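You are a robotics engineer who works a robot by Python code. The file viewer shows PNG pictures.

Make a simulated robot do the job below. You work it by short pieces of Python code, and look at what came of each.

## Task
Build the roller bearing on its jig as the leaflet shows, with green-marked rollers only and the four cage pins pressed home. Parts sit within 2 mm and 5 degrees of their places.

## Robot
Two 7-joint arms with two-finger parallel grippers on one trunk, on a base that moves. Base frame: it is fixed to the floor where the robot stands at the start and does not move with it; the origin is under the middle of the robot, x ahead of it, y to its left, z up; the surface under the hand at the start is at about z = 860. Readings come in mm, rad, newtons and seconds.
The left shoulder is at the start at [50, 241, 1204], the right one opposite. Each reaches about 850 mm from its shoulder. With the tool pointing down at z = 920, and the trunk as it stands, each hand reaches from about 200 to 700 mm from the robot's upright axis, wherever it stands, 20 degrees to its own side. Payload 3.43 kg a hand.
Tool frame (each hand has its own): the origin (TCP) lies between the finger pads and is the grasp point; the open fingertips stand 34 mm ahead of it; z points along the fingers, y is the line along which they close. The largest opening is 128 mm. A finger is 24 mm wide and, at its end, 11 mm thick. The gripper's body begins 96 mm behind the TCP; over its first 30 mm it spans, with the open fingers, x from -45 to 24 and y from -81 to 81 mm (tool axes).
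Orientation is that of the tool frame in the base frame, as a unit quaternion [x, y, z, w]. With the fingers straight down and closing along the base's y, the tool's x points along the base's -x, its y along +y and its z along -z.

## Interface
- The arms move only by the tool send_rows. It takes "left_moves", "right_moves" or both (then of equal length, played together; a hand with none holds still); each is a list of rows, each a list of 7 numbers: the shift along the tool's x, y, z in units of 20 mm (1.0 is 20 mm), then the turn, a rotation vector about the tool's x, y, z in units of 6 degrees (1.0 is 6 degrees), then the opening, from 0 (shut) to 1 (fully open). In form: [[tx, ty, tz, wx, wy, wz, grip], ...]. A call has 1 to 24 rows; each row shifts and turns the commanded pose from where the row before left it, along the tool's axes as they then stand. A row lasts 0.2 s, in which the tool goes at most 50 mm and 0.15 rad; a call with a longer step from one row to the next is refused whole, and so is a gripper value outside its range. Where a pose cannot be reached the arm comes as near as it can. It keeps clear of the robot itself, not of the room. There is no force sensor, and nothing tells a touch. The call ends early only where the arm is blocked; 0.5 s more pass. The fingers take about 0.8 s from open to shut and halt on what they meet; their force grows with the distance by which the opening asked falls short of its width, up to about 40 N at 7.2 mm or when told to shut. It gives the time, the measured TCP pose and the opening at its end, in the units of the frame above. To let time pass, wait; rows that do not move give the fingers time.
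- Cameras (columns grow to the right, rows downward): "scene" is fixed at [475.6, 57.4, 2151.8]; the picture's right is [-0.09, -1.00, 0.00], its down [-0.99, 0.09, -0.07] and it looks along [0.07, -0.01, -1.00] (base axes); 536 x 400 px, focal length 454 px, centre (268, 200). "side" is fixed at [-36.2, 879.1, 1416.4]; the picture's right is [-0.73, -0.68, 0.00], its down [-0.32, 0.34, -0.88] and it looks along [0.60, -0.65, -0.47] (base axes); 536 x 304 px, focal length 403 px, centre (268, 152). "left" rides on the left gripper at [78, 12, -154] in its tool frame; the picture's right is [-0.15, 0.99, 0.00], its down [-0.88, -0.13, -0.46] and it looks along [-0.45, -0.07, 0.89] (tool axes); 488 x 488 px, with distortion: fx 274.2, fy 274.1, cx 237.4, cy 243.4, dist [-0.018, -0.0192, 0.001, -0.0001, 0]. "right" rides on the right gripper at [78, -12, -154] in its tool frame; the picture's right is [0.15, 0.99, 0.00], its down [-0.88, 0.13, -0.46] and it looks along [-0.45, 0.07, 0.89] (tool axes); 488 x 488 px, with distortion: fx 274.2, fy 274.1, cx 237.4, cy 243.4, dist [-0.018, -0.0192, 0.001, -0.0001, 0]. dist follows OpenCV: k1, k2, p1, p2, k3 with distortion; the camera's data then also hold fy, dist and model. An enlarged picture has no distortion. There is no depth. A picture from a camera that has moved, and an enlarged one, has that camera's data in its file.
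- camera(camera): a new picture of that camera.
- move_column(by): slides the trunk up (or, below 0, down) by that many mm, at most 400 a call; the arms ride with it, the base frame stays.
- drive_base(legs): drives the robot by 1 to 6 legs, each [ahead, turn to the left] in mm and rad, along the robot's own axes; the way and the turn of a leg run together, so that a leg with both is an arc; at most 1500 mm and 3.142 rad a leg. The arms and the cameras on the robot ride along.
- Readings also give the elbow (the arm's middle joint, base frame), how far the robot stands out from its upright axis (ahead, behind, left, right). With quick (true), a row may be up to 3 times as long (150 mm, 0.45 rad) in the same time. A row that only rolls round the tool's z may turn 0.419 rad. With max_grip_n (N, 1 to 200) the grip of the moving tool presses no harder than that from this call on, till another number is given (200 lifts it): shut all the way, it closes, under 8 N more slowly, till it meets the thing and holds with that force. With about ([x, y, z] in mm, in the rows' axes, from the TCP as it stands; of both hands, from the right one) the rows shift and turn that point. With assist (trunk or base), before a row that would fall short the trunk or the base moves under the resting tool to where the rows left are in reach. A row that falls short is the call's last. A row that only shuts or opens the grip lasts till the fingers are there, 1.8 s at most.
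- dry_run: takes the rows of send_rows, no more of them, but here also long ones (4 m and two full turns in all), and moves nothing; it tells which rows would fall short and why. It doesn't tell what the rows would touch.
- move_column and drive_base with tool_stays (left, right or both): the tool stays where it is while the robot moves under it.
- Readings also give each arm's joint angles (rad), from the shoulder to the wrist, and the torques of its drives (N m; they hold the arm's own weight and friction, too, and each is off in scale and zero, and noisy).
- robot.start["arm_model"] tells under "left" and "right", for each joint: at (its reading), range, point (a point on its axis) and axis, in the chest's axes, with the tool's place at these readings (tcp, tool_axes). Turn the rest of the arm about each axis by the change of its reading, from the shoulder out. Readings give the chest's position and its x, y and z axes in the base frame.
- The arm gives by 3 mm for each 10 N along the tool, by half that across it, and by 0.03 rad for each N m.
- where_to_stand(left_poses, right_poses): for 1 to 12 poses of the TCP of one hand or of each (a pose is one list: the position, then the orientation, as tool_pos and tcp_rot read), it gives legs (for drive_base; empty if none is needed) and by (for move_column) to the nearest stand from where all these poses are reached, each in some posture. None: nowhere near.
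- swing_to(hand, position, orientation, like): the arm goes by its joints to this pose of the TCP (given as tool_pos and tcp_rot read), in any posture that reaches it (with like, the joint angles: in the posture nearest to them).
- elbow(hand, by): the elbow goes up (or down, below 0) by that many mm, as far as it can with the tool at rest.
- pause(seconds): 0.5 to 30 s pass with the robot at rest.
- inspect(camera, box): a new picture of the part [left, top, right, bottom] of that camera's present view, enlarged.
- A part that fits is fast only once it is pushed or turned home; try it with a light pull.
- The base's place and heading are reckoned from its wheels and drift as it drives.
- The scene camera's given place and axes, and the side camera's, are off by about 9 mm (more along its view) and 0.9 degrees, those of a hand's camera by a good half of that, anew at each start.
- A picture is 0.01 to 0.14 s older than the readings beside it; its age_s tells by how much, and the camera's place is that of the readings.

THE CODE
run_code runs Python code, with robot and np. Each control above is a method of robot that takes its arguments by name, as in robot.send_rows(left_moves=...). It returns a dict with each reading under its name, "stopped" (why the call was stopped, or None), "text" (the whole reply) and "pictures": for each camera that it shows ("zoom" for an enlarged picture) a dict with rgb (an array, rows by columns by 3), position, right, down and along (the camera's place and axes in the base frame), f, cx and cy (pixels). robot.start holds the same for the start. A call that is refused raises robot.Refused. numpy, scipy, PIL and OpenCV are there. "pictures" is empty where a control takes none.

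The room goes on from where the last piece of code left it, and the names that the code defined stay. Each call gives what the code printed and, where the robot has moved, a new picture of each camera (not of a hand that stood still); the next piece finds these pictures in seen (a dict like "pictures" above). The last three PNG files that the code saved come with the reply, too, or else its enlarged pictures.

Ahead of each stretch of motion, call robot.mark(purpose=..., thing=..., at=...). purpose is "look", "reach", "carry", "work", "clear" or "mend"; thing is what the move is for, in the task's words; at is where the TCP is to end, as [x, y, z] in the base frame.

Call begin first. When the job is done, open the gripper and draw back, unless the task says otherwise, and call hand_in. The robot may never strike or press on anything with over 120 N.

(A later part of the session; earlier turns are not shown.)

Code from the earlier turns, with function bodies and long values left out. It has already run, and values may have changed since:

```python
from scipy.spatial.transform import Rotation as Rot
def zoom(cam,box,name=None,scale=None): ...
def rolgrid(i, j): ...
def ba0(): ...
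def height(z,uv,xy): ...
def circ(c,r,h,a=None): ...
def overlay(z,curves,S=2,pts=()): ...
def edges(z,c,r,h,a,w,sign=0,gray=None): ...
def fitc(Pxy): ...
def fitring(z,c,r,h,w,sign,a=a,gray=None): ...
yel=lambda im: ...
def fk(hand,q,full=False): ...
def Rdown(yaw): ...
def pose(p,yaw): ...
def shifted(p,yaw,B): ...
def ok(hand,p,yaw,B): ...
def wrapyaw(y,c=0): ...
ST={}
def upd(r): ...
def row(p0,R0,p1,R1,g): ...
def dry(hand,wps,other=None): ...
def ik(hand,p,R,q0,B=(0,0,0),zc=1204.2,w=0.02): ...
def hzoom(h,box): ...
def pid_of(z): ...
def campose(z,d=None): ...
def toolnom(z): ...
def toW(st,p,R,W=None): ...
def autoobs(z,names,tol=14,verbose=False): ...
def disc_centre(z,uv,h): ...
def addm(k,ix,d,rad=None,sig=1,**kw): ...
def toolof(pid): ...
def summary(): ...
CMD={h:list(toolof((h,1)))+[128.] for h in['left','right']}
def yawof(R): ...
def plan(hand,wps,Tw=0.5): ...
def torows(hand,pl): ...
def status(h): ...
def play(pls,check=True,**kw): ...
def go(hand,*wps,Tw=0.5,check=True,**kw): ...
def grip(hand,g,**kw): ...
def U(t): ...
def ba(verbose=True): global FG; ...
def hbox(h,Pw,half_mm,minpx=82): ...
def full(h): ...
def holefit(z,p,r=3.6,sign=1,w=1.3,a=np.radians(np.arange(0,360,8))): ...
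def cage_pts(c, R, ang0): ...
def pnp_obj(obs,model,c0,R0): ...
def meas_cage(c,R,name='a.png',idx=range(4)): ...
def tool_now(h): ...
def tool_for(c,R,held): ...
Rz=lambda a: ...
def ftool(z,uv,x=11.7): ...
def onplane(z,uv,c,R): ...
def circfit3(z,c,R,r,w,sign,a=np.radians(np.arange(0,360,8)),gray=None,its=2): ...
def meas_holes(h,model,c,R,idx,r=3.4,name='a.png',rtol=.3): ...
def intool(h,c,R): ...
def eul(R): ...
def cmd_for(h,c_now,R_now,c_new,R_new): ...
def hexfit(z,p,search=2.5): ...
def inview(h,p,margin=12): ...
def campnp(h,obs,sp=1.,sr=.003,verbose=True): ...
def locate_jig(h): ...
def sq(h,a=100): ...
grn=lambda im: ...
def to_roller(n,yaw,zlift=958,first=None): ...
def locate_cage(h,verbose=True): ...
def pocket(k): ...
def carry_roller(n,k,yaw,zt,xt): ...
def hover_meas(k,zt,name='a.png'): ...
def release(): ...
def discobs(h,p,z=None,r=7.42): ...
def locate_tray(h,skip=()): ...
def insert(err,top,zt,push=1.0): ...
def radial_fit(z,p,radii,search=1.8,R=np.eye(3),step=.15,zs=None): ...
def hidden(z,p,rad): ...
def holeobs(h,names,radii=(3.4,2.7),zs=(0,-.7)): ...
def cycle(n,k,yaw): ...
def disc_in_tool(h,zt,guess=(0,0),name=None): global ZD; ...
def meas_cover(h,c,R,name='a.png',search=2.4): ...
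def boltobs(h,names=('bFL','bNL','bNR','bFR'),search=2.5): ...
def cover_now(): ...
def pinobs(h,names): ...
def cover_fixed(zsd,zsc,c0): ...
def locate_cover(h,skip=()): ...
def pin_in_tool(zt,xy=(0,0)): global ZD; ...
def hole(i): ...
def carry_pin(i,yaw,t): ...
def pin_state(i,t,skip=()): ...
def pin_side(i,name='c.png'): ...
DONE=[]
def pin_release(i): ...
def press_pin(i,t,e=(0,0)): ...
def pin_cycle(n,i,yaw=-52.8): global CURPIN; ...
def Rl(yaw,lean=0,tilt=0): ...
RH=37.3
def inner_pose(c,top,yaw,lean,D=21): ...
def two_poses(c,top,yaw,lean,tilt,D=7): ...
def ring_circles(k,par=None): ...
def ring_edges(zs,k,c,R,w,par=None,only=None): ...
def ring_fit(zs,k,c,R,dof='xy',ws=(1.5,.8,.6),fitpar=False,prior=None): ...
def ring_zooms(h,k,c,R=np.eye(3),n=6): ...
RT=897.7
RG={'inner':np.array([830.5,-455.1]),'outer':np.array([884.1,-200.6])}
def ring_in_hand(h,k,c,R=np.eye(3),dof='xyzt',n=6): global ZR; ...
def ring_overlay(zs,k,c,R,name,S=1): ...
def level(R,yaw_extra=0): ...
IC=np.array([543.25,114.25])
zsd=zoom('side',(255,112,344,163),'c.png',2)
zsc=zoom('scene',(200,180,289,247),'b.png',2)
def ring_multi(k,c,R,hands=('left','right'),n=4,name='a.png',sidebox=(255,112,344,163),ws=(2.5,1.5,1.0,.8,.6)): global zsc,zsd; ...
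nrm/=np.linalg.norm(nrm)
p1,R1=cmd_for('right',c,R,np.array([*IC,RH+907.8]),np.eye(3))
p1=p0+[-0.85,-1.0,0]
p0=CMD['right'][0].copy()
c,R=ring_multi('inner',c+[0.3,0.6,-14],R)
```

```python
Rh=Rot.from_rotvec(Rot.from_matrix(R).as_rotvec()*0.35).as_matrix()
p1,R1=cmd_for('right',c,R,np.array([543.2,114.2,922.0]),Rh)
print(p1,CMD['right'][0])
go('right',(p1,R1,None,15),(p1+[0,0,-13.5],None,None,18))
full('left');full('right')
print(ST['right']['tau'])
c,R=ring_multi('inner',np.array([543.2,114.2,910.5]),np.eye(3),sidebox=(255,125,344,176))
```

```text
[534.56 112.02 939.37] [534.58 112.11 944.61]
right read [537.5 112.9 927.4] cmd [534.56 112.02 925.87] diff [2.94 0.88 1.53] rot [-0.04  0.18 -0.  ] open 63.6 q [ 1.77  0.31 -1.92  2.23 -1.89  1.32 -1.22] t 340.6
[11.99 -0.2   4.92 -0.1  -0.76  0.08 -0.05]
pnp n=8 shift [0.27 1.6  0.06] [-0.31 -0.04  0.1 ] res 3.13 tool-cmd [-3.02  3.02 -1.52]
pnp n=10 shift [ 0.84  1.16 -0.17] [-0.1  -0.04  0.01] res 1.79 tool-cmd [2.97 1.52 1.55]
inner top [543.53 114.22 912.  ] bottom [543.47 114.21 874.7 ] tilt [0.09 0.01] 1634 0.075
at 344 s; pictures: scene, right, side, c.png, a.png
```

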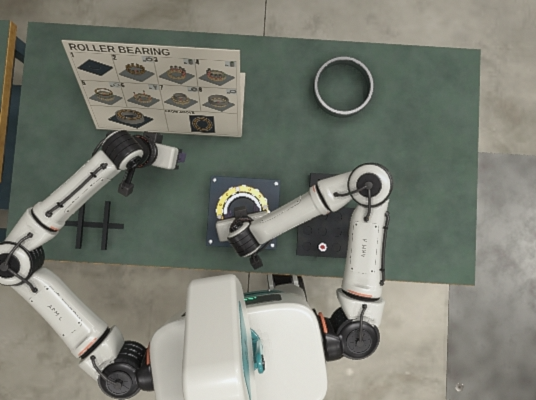

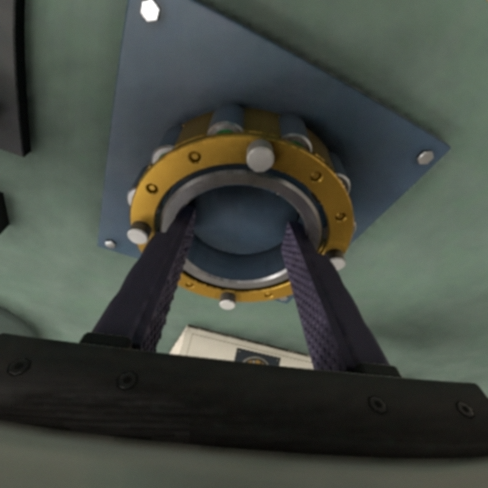

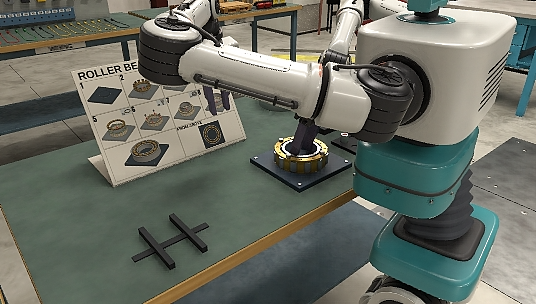

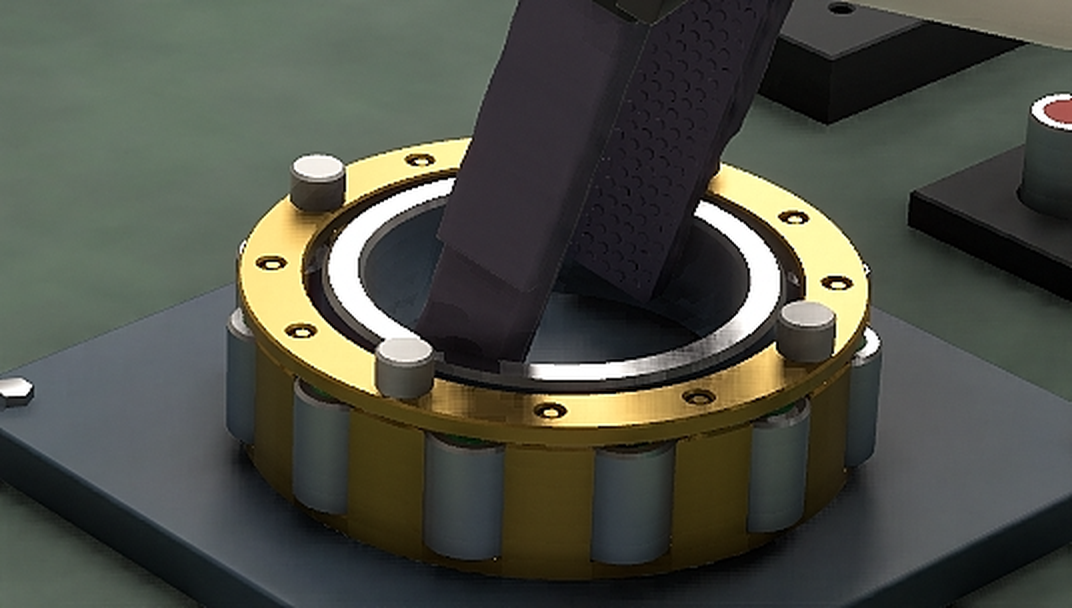

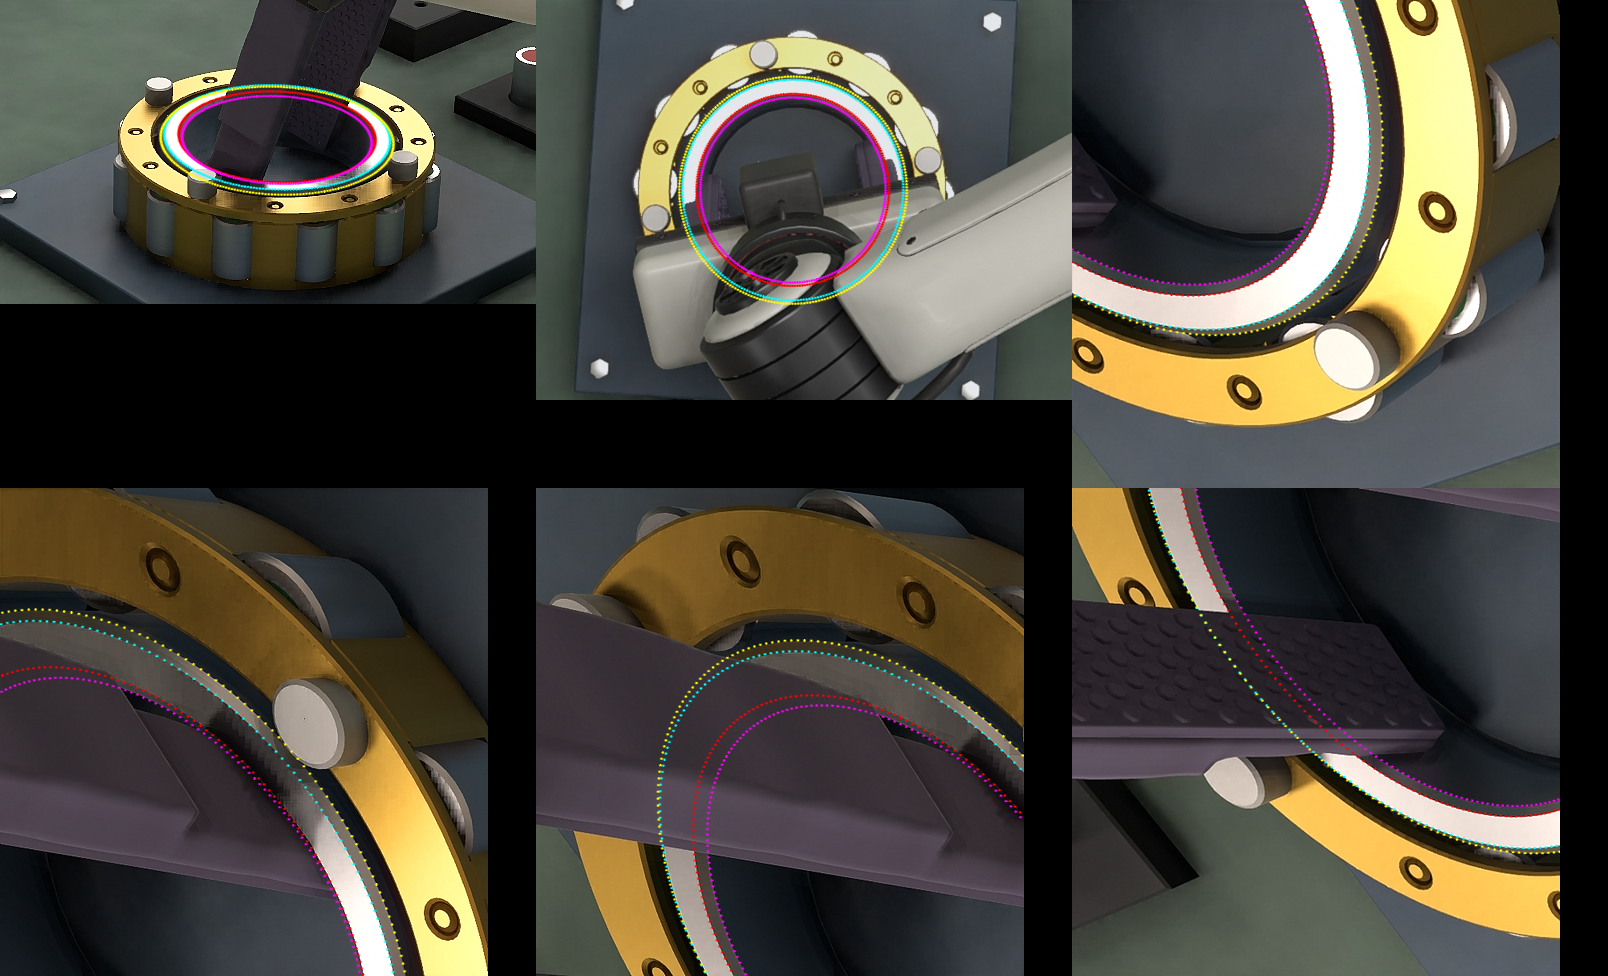

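```python
z1=zoom('side',(112,135,180,174),'a.png',2)
z2=zoom('side',(270,145,330,179),'b.png',2)
z3=zoom('scene',(140,78,245,145),'c.png',2)
```

```text
at 347 s; pictures: a.png, b.png, c.png
```

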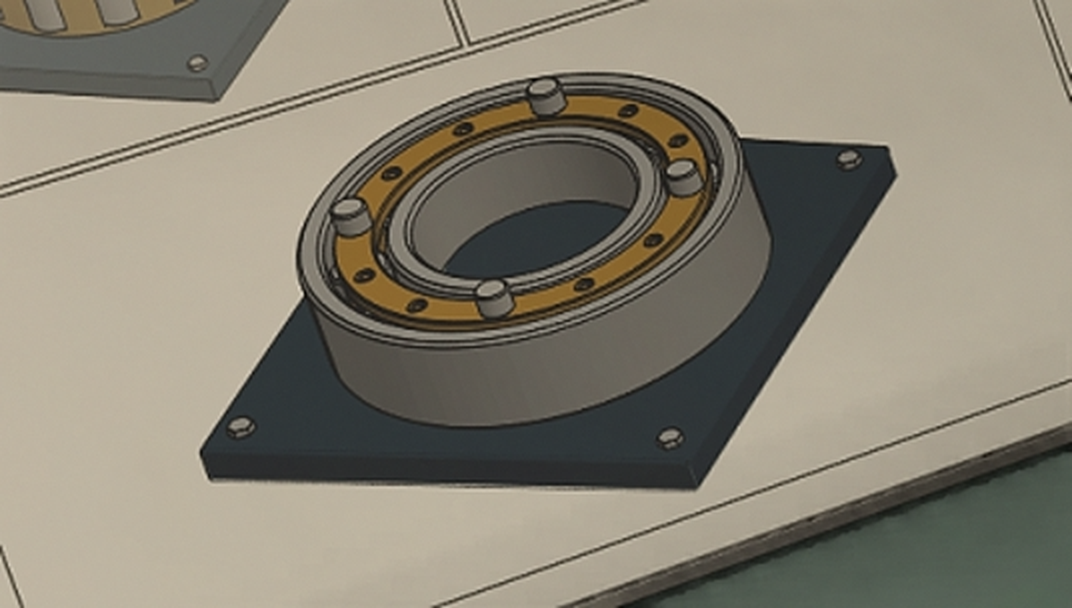

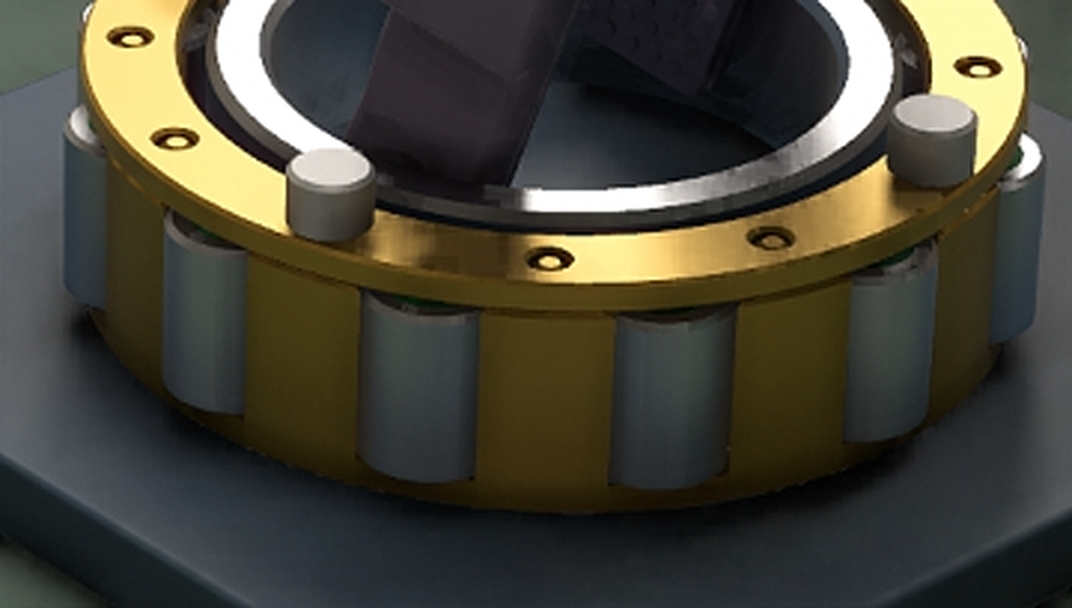

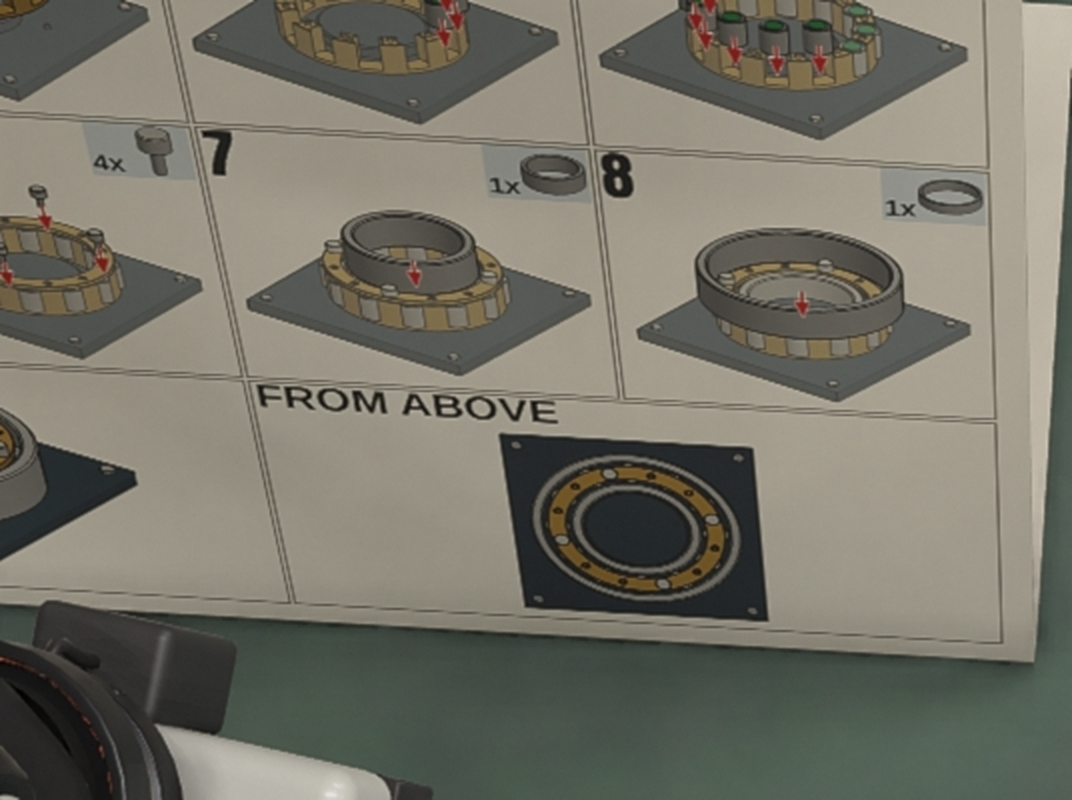

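```python
def long_rows(h,poses,g=26):
    return torows(h,[(p,Rr,g) for p,Rr in poses])
OC0=np.array(RG['outer'][:2]); OC1=np.array([736.,-33.]); 
d=(OC1-OC0)/np.linalg.norm(OC1-OC0); print(d,np.degrees(np.arctan2(d[1],d[0])))
Rk=Rl(-17,10,0)
def tipat(xy,z,Rr): return np.array([xy[0],xy[1],z])-Rr@[0,0,34]
pr=CMD['right'][0]; Rr0=CMD['right'][1]; pl,Rl0,_=CMD['left']
T1=two_poses(OC1,RT,-17,10,10); T1u=two_poses(OC1,RT+70,-17,10,10); T2u=two_poses(IC,RT+70,-17,10,10); T2=two_poses(IC,920,-17,10,10)
rs=[(pr+[0,0,55],Rr0),(tipat(OC0+45*d,935,Rk),Rk),(tipat(OC0+45*d,880,Rk),Rk),(tipat(OC1+60*d,880,Rk),Rk),(tipat(OC1+55*d,915,Rk),Rk),(T1['right'][0]+[0,0,25],T1['right'][1]),T1['right'],T1u['right'],T2u['right'],T2['right']]
ls=[(pl,Rl0)]*5+[(T1['left'][0]+[0,0,35],T1['left'][1]),T1['left'],T1u['left'],T2u['left'],T2['left']]
r=robot.dry_run(left_moves=long_rows('left',ls),right_moves=long_rows('right',rs)); print(r['text'])
print(T1,T2)
```

```text
[-0.66  0.75] 131.4654733333218
every row is in reach
{'left': (array([760.44,  49.39, 923.57]), array([[-0.94,  0.32,  0.11],
       [ 0.29,  0.93, -0.22],
       [-0.17, -0.17, -0.97]])), 'right': (array([ 710.19, -114.97,  923.57]), array([[-0.94,  0.26,  0.21],
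       [ 0.29,  0.95,  0.12],
       [-0.17,  0.17, -0.97]]))} {'left': (array([567.69, 196.64, 945.87]), array([[-0.94,  0.32,  0.11],
       [ 0.29,  0.93, -0.22],
       [-0.17, -0.17, -0.97]])), 'right': (array([517.44,  32.28, 945.87]), array([[-0.94,  0.26,  0.21],
       [ 0.29,  0.95,  0.12],
       [-0.17,  0.17, -0.97]]))}
at 349 s; pictures: scene, side
```

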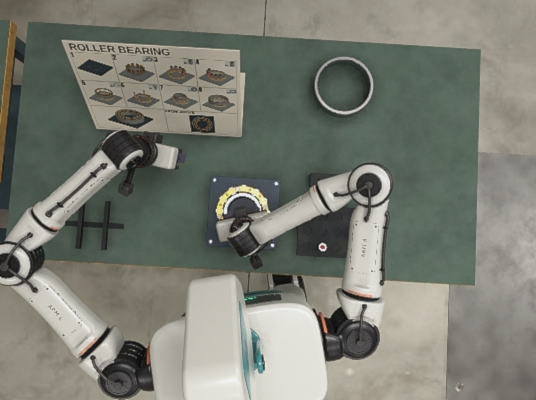

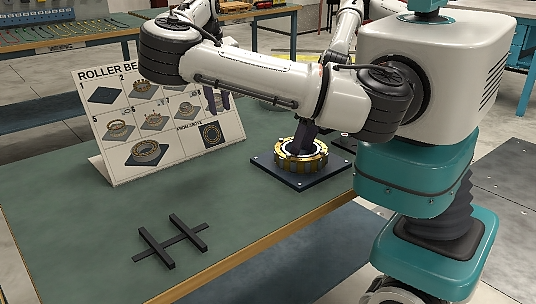

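```python
pr=CMD['right'][0].copy()
robot.mark(purpose='clear',thing='inner ring',at=list(pr+[2,1,58]))
go('right',(pr+[1.5,1,1.5],None,44,6),Tw=0.3)
hook0=tipat(OC0+42*d,881,Rk)
robot.mark(purpose='reach',thing='outer ring',at=list(hook0))
go('right',(pr+[2,1,30],None,36,90),(pr+[6,-2,62],None,24,130),(tipat(OC0+42*d,940,Rk),Rk,0,260),(hook0,None,0,110),Tw=0.6)
full('right')
z1=zoom('side',(255,125,344,176),'a.png',2)
z2=zoom('scene',(290,40,400,150),'b.png',1)
```

```text
right read [538.4 115.9 927.8] cmd [536.06 113.02 927.37] diff [2.34 2.88 0.43] rot [ 0.02 -0.15 -0.23] open 44.7 q [ 1.79  0.3  -1.92  2.23 -1.89  1.32 -1.2 ] t 365.6
Traceback (most recent call last):
  File "code94", line 6, in <module>
    go('right',(pr+[2,1,30],None,36,90),(pr+[6,-2,62],None,24,130),(tipat(OC0+42*d,940,Rk),Rk,0,260),(hook0,None,0,110),Tw=0.6)
    ~~^^^^^^^^^^^^^^^^^^^^^^^^^^^^^^^^^^^^^^^^^^^^^^^^^^^^^^^^^^^^^^^^^^^^^^^^^^^^^^^^^^^^^^^^^^^^^^^^^^^^^^^^^^^^^^^^^^^^^^^^^
  File "code18", line 44, in go
    def go(hand,*wps,Tw=0.5,check=True,**kw): return play({hand:plan(hand,wps,Tw)},check,**kw)
                                                     ~~~~^^^^^^^^^^^^^^^^^^^^^^^^^^^^^^^^^^^^^
  File "code18", line 38, in play
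    r=robot.send_rows(**ch,**kw); upd(r); PID[0]+=1
Refused: row 7 steps farther than a row can; nothing moved
at 366 s; pictures: scene, right, side
```

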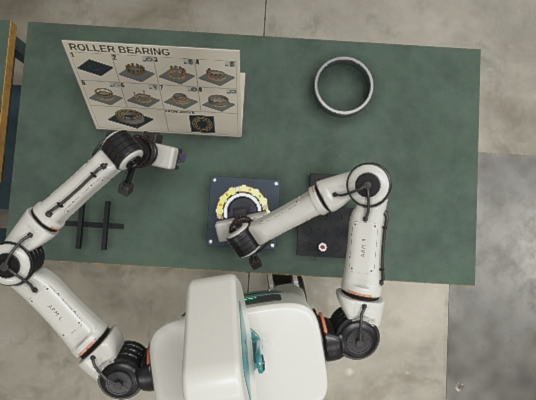

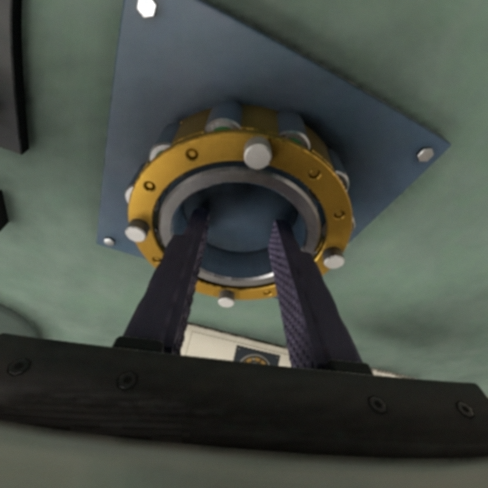

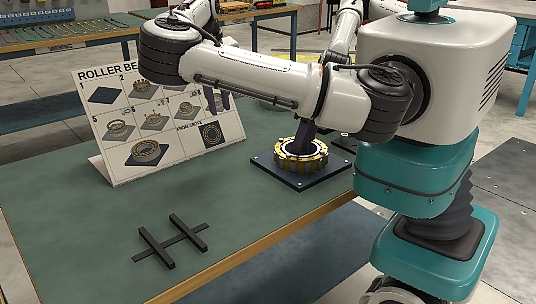

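```python
robot.mark(purpose='reach',thing='outer ring',at=list(hook0))
go('right',(pr+[2,1,30],None,36,90),(pr+[6,-2,62],None,24,130),(tipat(OC0+42*d,940,Rk),Rk,0,225),(hook0,None,0,110),Tw=0.6)
full('right')
z1=zoom('side',(255,125,344,176),'a.png',2)
z2=zoom('scene',(290,40,400,150),'b.png',1)
```

```text
right read [ 851.7 -167.2  913.8] cmd [ 850.64 -167.4   914.48] diff [ 1.06  0.2  -0.68] rot [-0.11 -0.08 -0.32] open 0.0 q [ 1.61  0.63 -1.87  0.98 -1.52  1.23 -2.39] t 369.5
at 370 s; pictures: scene, right, side, a.png, b.png
```

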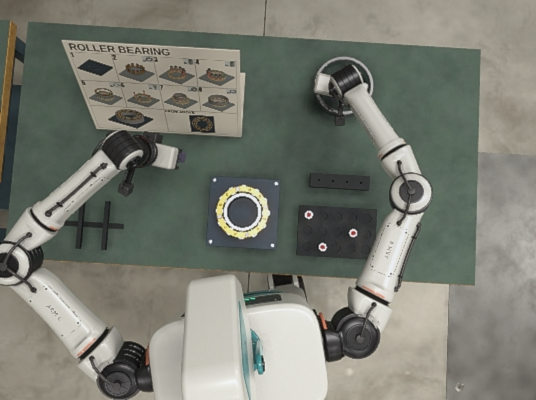

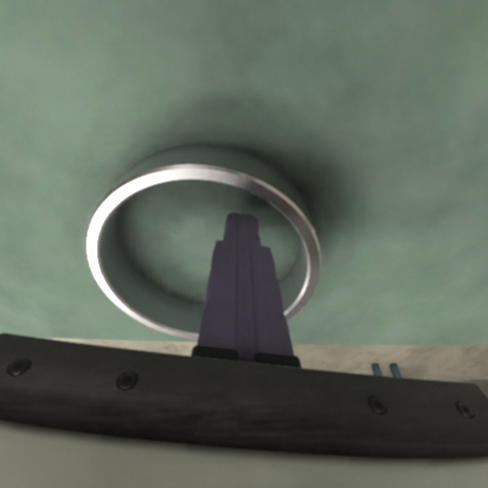

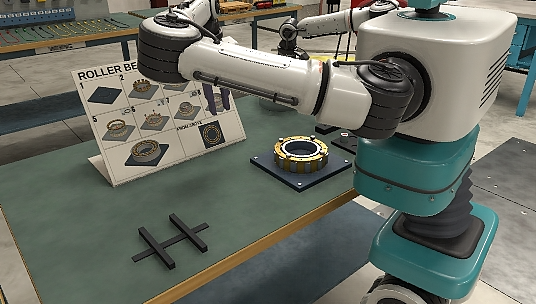

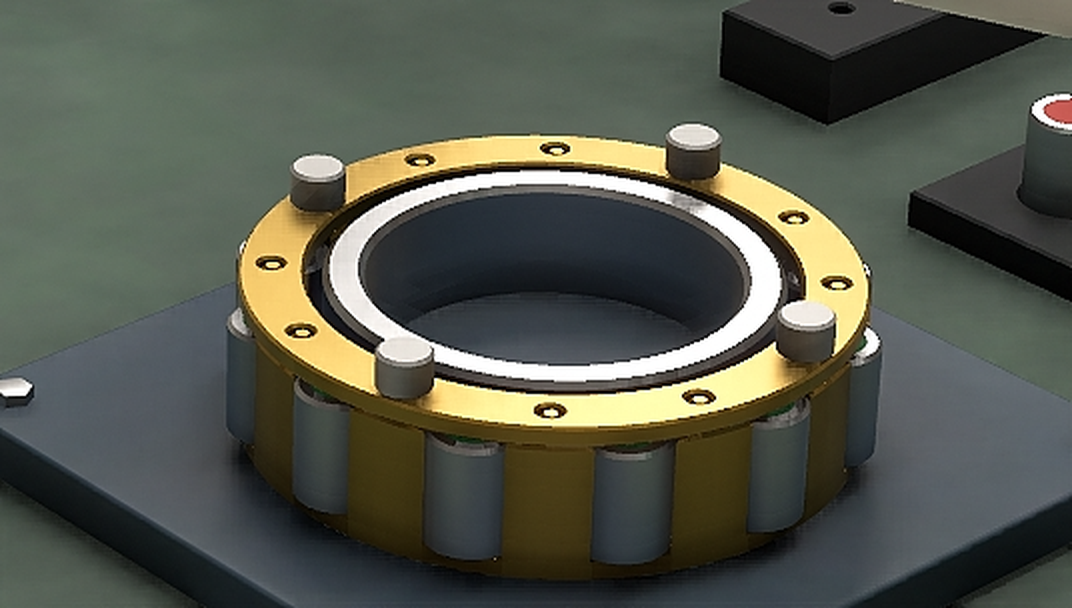

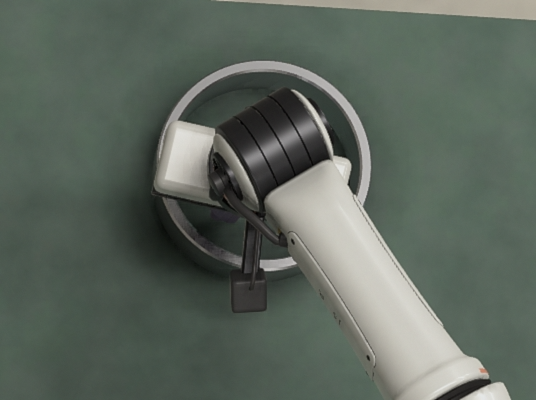

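```python
hook1=tipat(OC1+60*d,881,Rk)
robot.mark(purpose='carry',thing='outer ring',at=list(hook1))
go('right',(tipat(OC0+62*d,881,Rk),None,0,45),(tipat(OC1+45*d,881,Rk),None,0,120),(hook1,None,0,55),Tw=0.6)
T1=two_poses(OC1,RT,-17,10,10)
robot.mark(purpose='reach',thing='outer ring',at=list(T1['right'][0]))
pR=plan('right',[(tipat(OC1+48*d,890,Rk),None,0,70),(tipat(OC1+25*d,918,Rk),None,8,130),(T1['right'][0]+[0,0,24],T1['right'][1],26,170)],Tw=0.5)
pL=plan('left',[(T1['left'][0]+[-8,30,50],T1['left'][1],26,170),(T1['left'][0]+[0,0,24],None,26,90)],Tw=0.5)
print(len(pR),len(pL))
play({'left':pL,'right':pR})
full('left');full('right')
z2=zoom('scene',(235,95,345,205),'b.png',1)
```

```text
right read [698.2   7.5 914.9] cmd [690.62  13.69 914.48] diff [ 7.58 -6.19  0.42] rot [-0.64 -0.7  -0.71] open 0.0 q [ 1.72  0.57 -1.94  1.75 -1.69  1.27 -1.54] t 373.2
8 12
left read [758.8  51.7 945.6] cmd [760.44  49.39 947.57] diff [-1.64  2.31 -1.97] rot [0.22 0.09 0.04] open 26.1 q [ 1.57 -0.18 -1.7   0.79  1.71 -1.25  0.56] t 376.1
right read [ 713.3 -112.3  947.2] cmd [ 710.19 -114.97  947.57] diff [ 3.11  2.67 -0.37] rot [ 0.01  0.09 -0.08] open 26.2 q [ 1.79  1.02 -1.94  1.83 -1.6   1.14 -1.96] t 376.1
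at 376 s; pictures: scene, right, left, side, b.png
```

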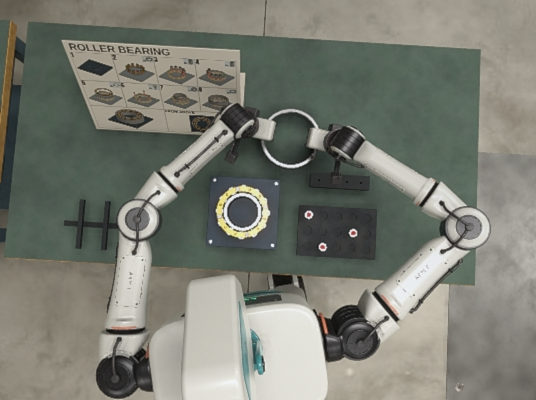

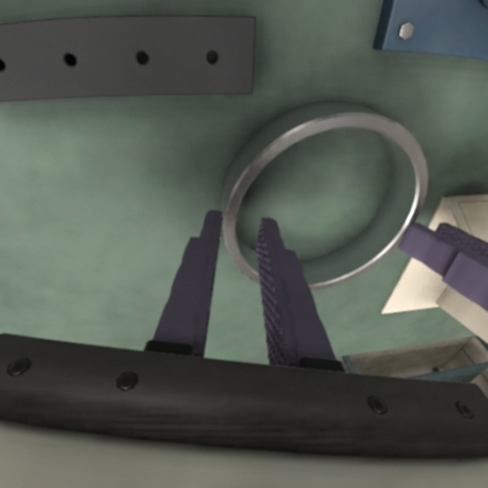

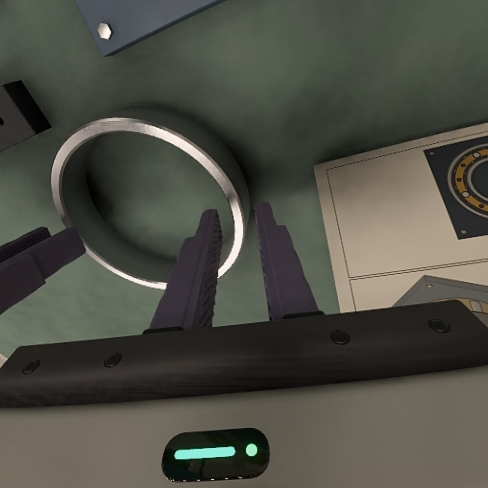

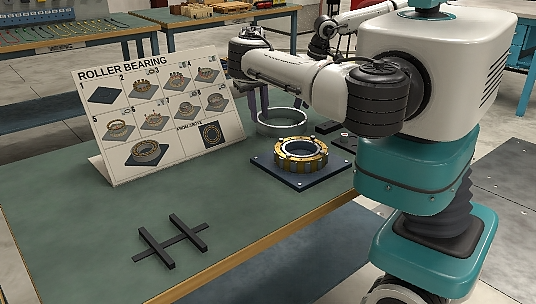

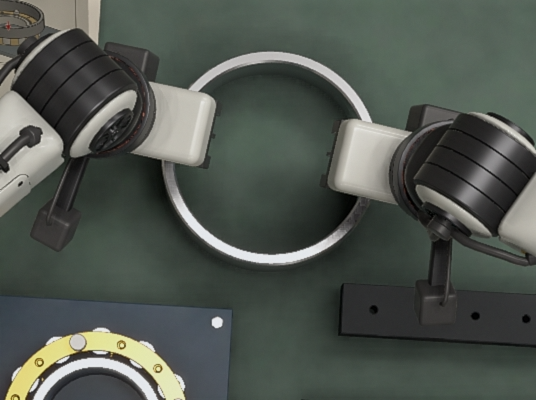

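```python
zsc=zoom('scene',(245,105,334,172)); zsd=zoom('side',(245,100,315,140),'c.png',2)
c0=np.array([738.,-35.,RT])
c1,_,_,ne,res=ring_fit([zsc],'outer',c0,np.eye(3),'xy',ws=(6,3,1.5,1)); print('scene',c1,ne,res)
c2,R2,_,ne,res=ring_fit([zsc,zsd],'outer',c1,np.eye(3),'xyz',ws=(3,1.5,1,.8)); print('both',c2,ne,res)
ring_overlay([zsc,zsd],'outer',c2,np.eye(3),'b.png')
OH={}; ZZ=[]
for h in('left','right'):
    OH[h]=ring_in_hand(h,'outer',c2); ZZ+=ZR[:3]; print(h,tool_now(h)[0],CMD[h][0])
    ring_overlay(ZR[:6],'outer',*OH[h],'a.png' if h=='left' else 'c.png')
```

```text
scene [742.14 -36.31 897.7 ] 402 0.05720537529658998
both [742.09 -36.32 897.83] 828 0.07838936648687422
outer ring [742.41 -37.27 898.51] [ 0.08 -0.07] 620 0.054
left [758.43  51.   945.66] [760.44  49.39 947.57]
outer ring [742.42 -36.27 897.81] [-0.01 -0.05] 511 0.059
right [ 713.08 -112.75  947.51] [ 710.19 -114.97  947.57]
at 376 s; pictures: b.png, a.png, c.png
```

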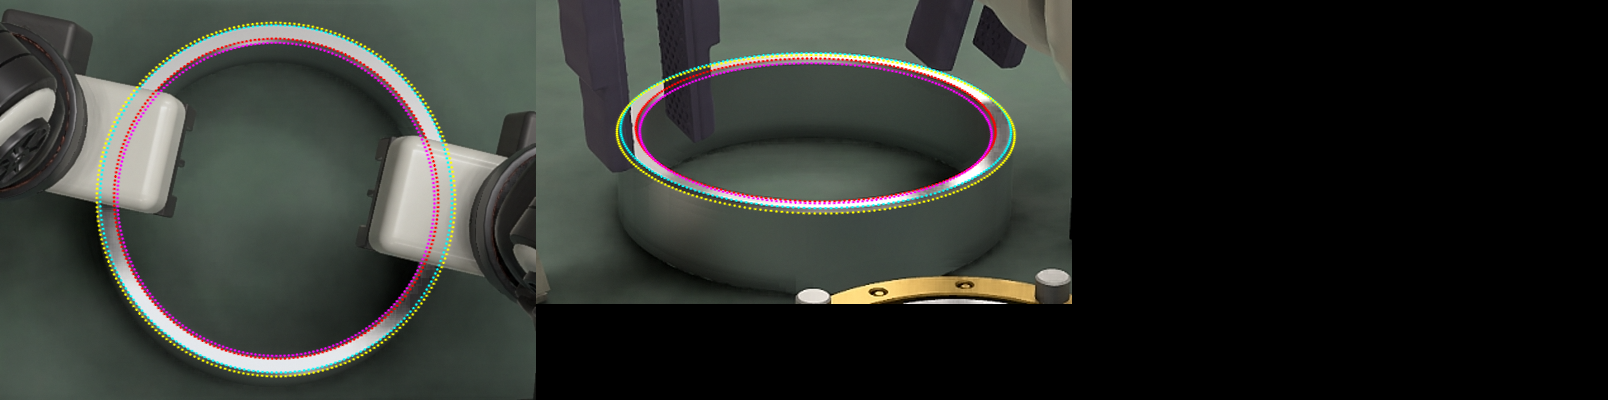

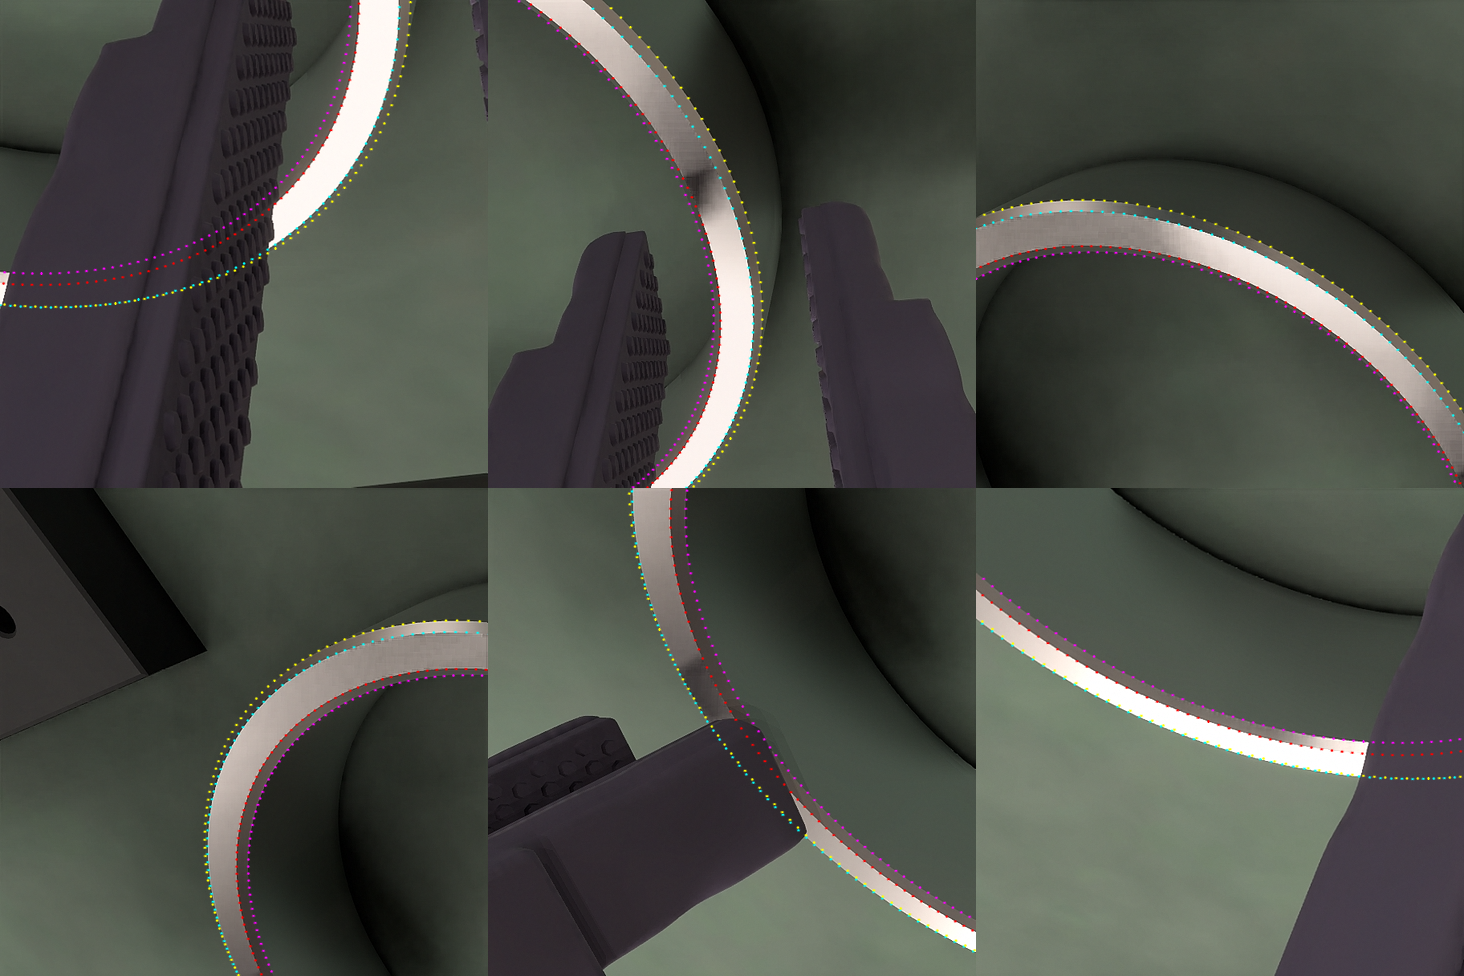

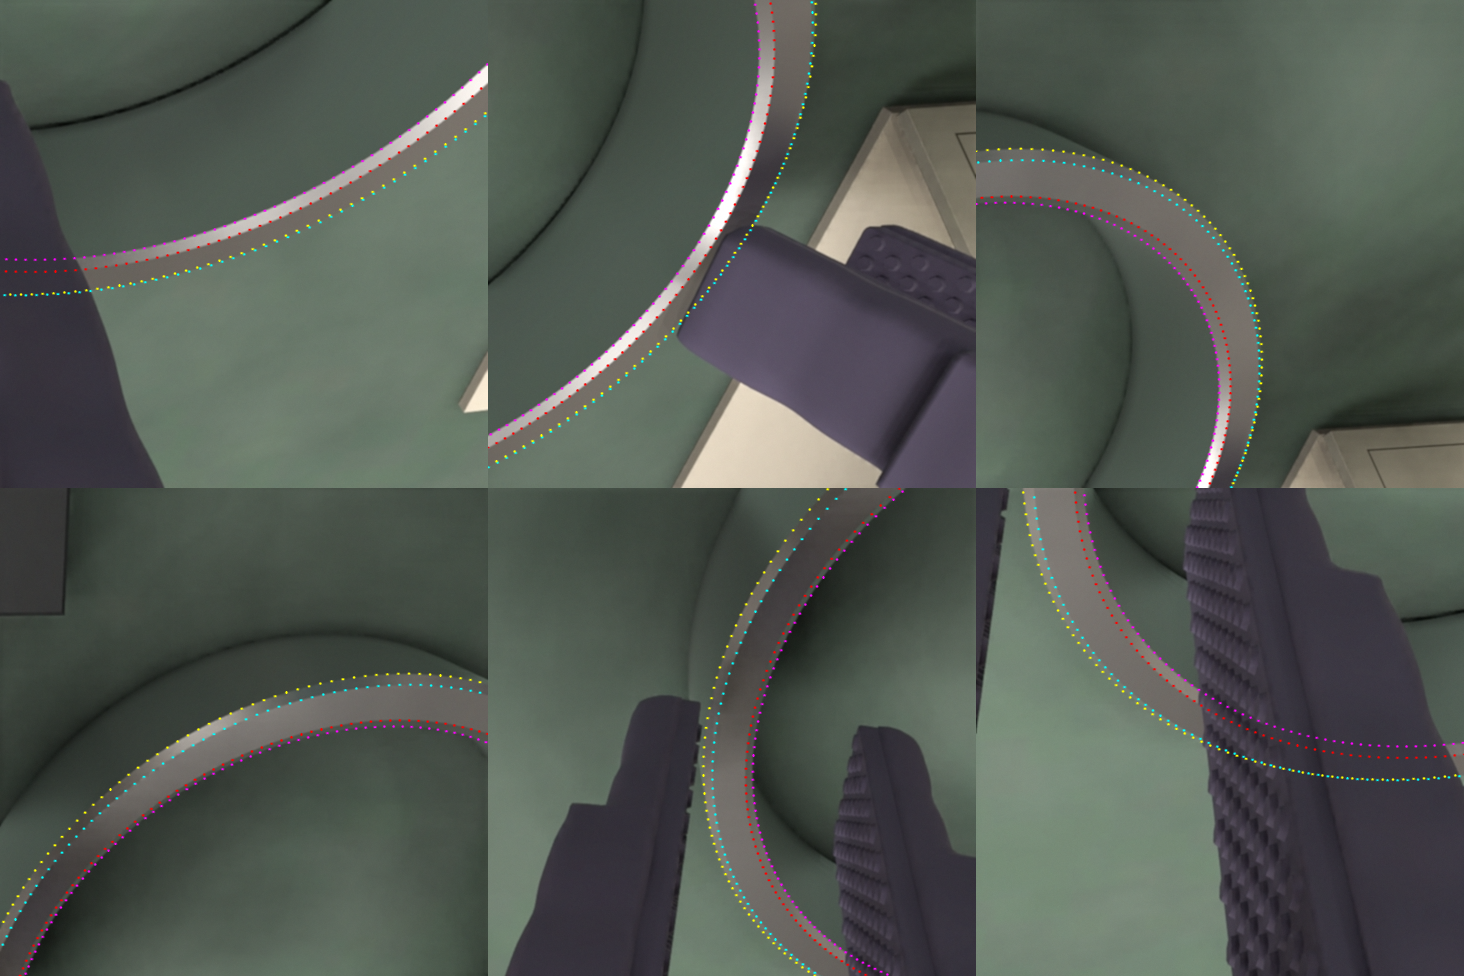

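```python
def pinch_pose(h,c,D=7.8,r=79.3,yaw=-17,lean=10,tilt=10):
    s=1 if h=='left' else -1; R=Rl(yaw,lean,-s*tilt)
    w=np.array([c[0],c[1],c[2]-D])+s*r*U(yaw+90)
    return w-R@[0,0,34],R
def tipinfo(h,c,Rc=np.eye(3),yaw=-17):
    tp,tR=tool_now(h); s=1 if h=='left' else -1; w=Rc.T@(tp+tR@[0,0,34]-c)
    print(h,'tip radius %.2f tangential %.2f depth %.2f'%(s*w@U(yaw+90),w@U(yaw),-w[2]))
pls={}
for h in('left','right'):
    p,Rr=pinch_pose(h,OH[h][0]); e=tool_now(h)[0]-CMD[h][0]; pc=p-e; print(h,pc,e)
    pls[h]=plan(h,[(pc+[0,0,14],Rr,26,40),(pc,None,24,30)],Tw=0.4)
    if h=='right': robot.mark(purpose='reach',thing='outer ring',at=list(p))
play(pls)
for h in('left','right'):
    full(h); OH[h]=ring_in_hand(h,'outer',OH[h][0]); tipinfo(h,OH[h][0])
zsd=zoom('side',(245,100,315,140),'c.png',2)
```

```text
left [763.76  44.29 925.6 ] [-2.    1.62 -1.92]
right [ 709.06 -118.27  923.05] [ 2.89  2.21 -0.06]
left read [762.1  46.9 922.7] cmd [763.76  44.29 925.6 ] diff [-1.66  2.61 -2.9 ] rot [0.25 0.32 0.01] open 24.0 q [ 1.52 -0.21 -1.7   0.72  1.69 -1.22  0.53] t 377.9
right read [ 711.  -117.5  922.3] cmd [ 709.06 -118.27  923.05] diff [ 1.94  0.77 -0.75] rot [ 0.03  0.2  -0.07] open 23.5 q [ 1.74  1.03 -1.96  1.83 -1.64  1.09 -1.96] t 377.9
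outer ring [741.86 -37.45 897.79] [0.07 0.09] 627 0.056
left tip radius 79.74 tangential -0.65 depth 8.37
outer ring [742.86 -36.6  897.12] [-0.03 -0.02] 502 0.053
right tip radius 80.88 tangential -1.36 depth 7.71
at 378 s; pictures: scene, right, left, side, c.png
```

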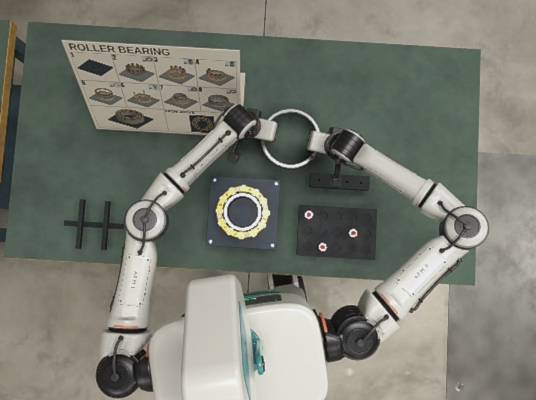

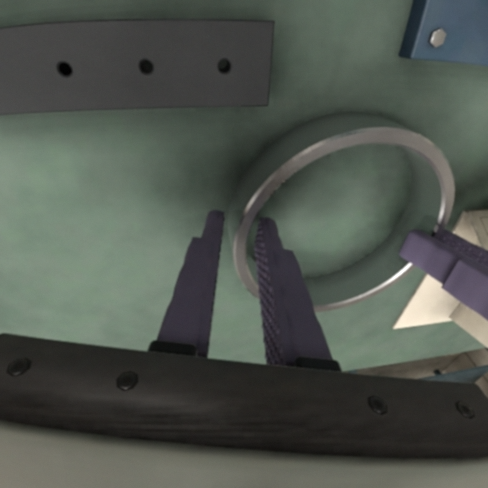

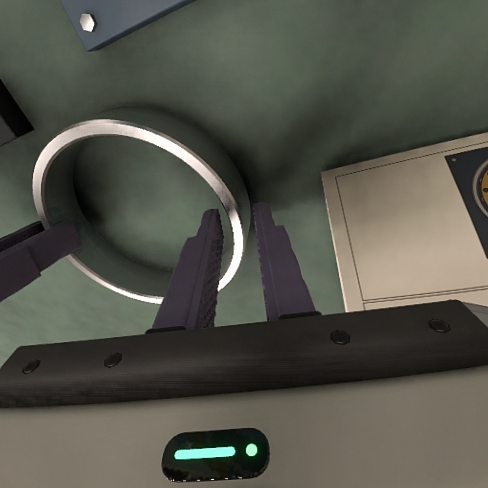

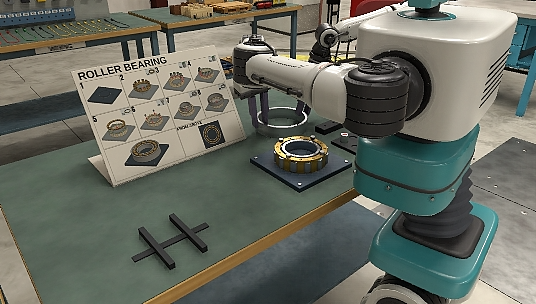

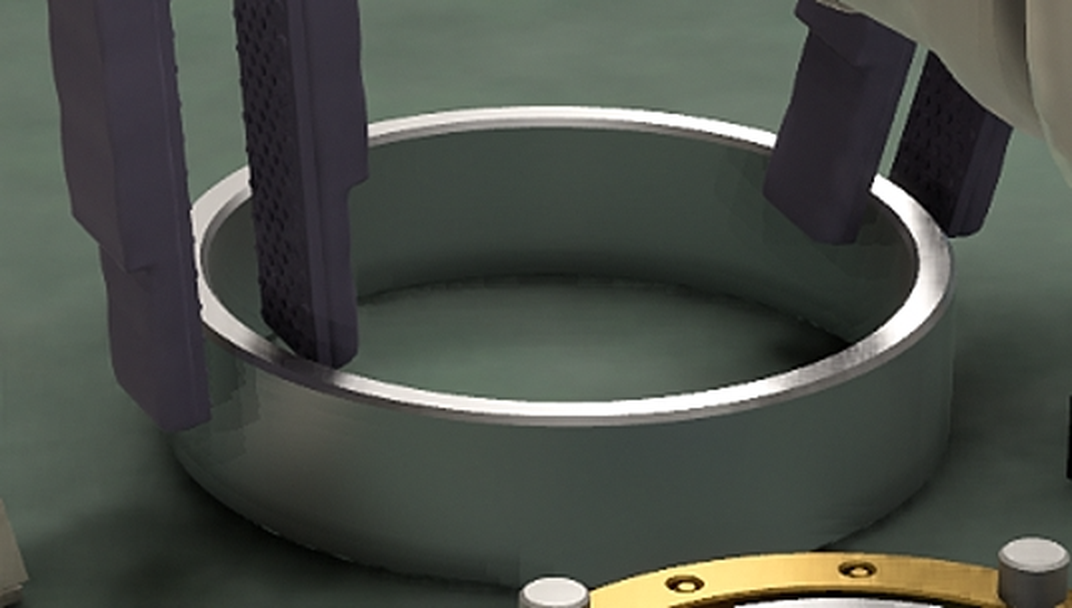

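```python
def both(dl,dr=None,g=None,v=40,Tw=0.5):
    dr=dl if dr is None else dr
    pL=plan('left',[(CMD['left'][0]+dl,None,g,v)],Tw); pR=plan('right',[(CMD['right'][0]+dr,None,g,v)],Tw)
    return play({'left':pL,'right':pR})
def both_path(wps,Tw=0.5):
    return play({h:plan(h,[(CMD[h][0]+np.array(w[0],float),None,None,w[1]) for w in wps],Tw) for h in('left','right')})
pc=CMD['right'][0]+1.3*U(73)+0.8*U(-17)+[0,0,-0.4]
pls={'left':[(CMD['left'][0],CMD['left'][1],g) for g in(18,12,6,0,0,0,0)],'right':[(pc,CMD['right'][1],g) for g in(18,12,6,0,0,0,0)]}
play(pls)
for h in('left','right'):
    full(h); OH[h]=ring_in_hand(h,'outer',OH[h][0]); tipinfo(h,*OH[h])
robot.mark(purpose='carry',thing='outer ring',at=list(CMD['right'][0]+[0,0,12]))
both([0,0,12],v=25)
for h in('left','right'):
    full(h); OH[h]=ring_in_hand(h,'outer',OH[h][0]+[0,0,10]); tipinfo(h,*OH[h])
zsd=zoom('side',(245,96,315,136),'c.png',2)
```

```text
left read [762.5  45.5 922.6] cmd [763.76  44.29 925.6 ] diff [-1.26  1.21 -3.  ] rot [0.57 0.32 0.51] open 11.3 q [ 1.52 -0.22 -1.7   0.71  1.69 -1.23  0.54] t 380.0
right read [ 713.  -116.1  923.4] cmd [ 710.2  -117.26  922.65] diff [2.8  1.16 0.75] rot [-0.23  0.39 -0.68] open 11.4 q [ 1.74  1.02 -1.96  1.82 -1.64  1.1  -1.94] t 380.0
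outer ring [742.   -37.59 897.49] [0.22 0.02] 620 0.057
left tip radius 79.25 tangential -0.60 depth 8.35
outer ring [742.89 -36.4  897.91] [0.03 0.04] 489 0.049
right tip radius 79.49 tangential -0.77 depth 7.69
left read [763.9  45.4 931.7] cmd [763.76  44.29 937.6 ] diff [ 0.14  1.11 -5.9 ] rot [0.68 0.3  0.51] open 11.3 q [ 1.58 -0.23 -1.77  0.72  1.79 -1.22  0.54] t 381.3
right read [ 714.1 -115.4  931.9] cmd [ 710.2  -117.26  934.65] diff [ 3.9   1.86 -2.75] rot [-0.12  0.27 -0.79] open 11.3 q [ 1.8   1.02 -1.97  1.83 -1.61  1.12 -1.95] t 381.3
outer ring [743.66 -37.93 906.26] [ 0.28 -0.3 ] 616 0.054
left tip radius 79.28 tangential -0.70 depth 8.30
outer ring [744.92 -36.41 906.47] [ 0.12 -0.37] 498 0.053
right tip radius 79.53 tangential -0.71 depth 7.64
at 381 s; pictures: scene, right, left, side, c.png
```

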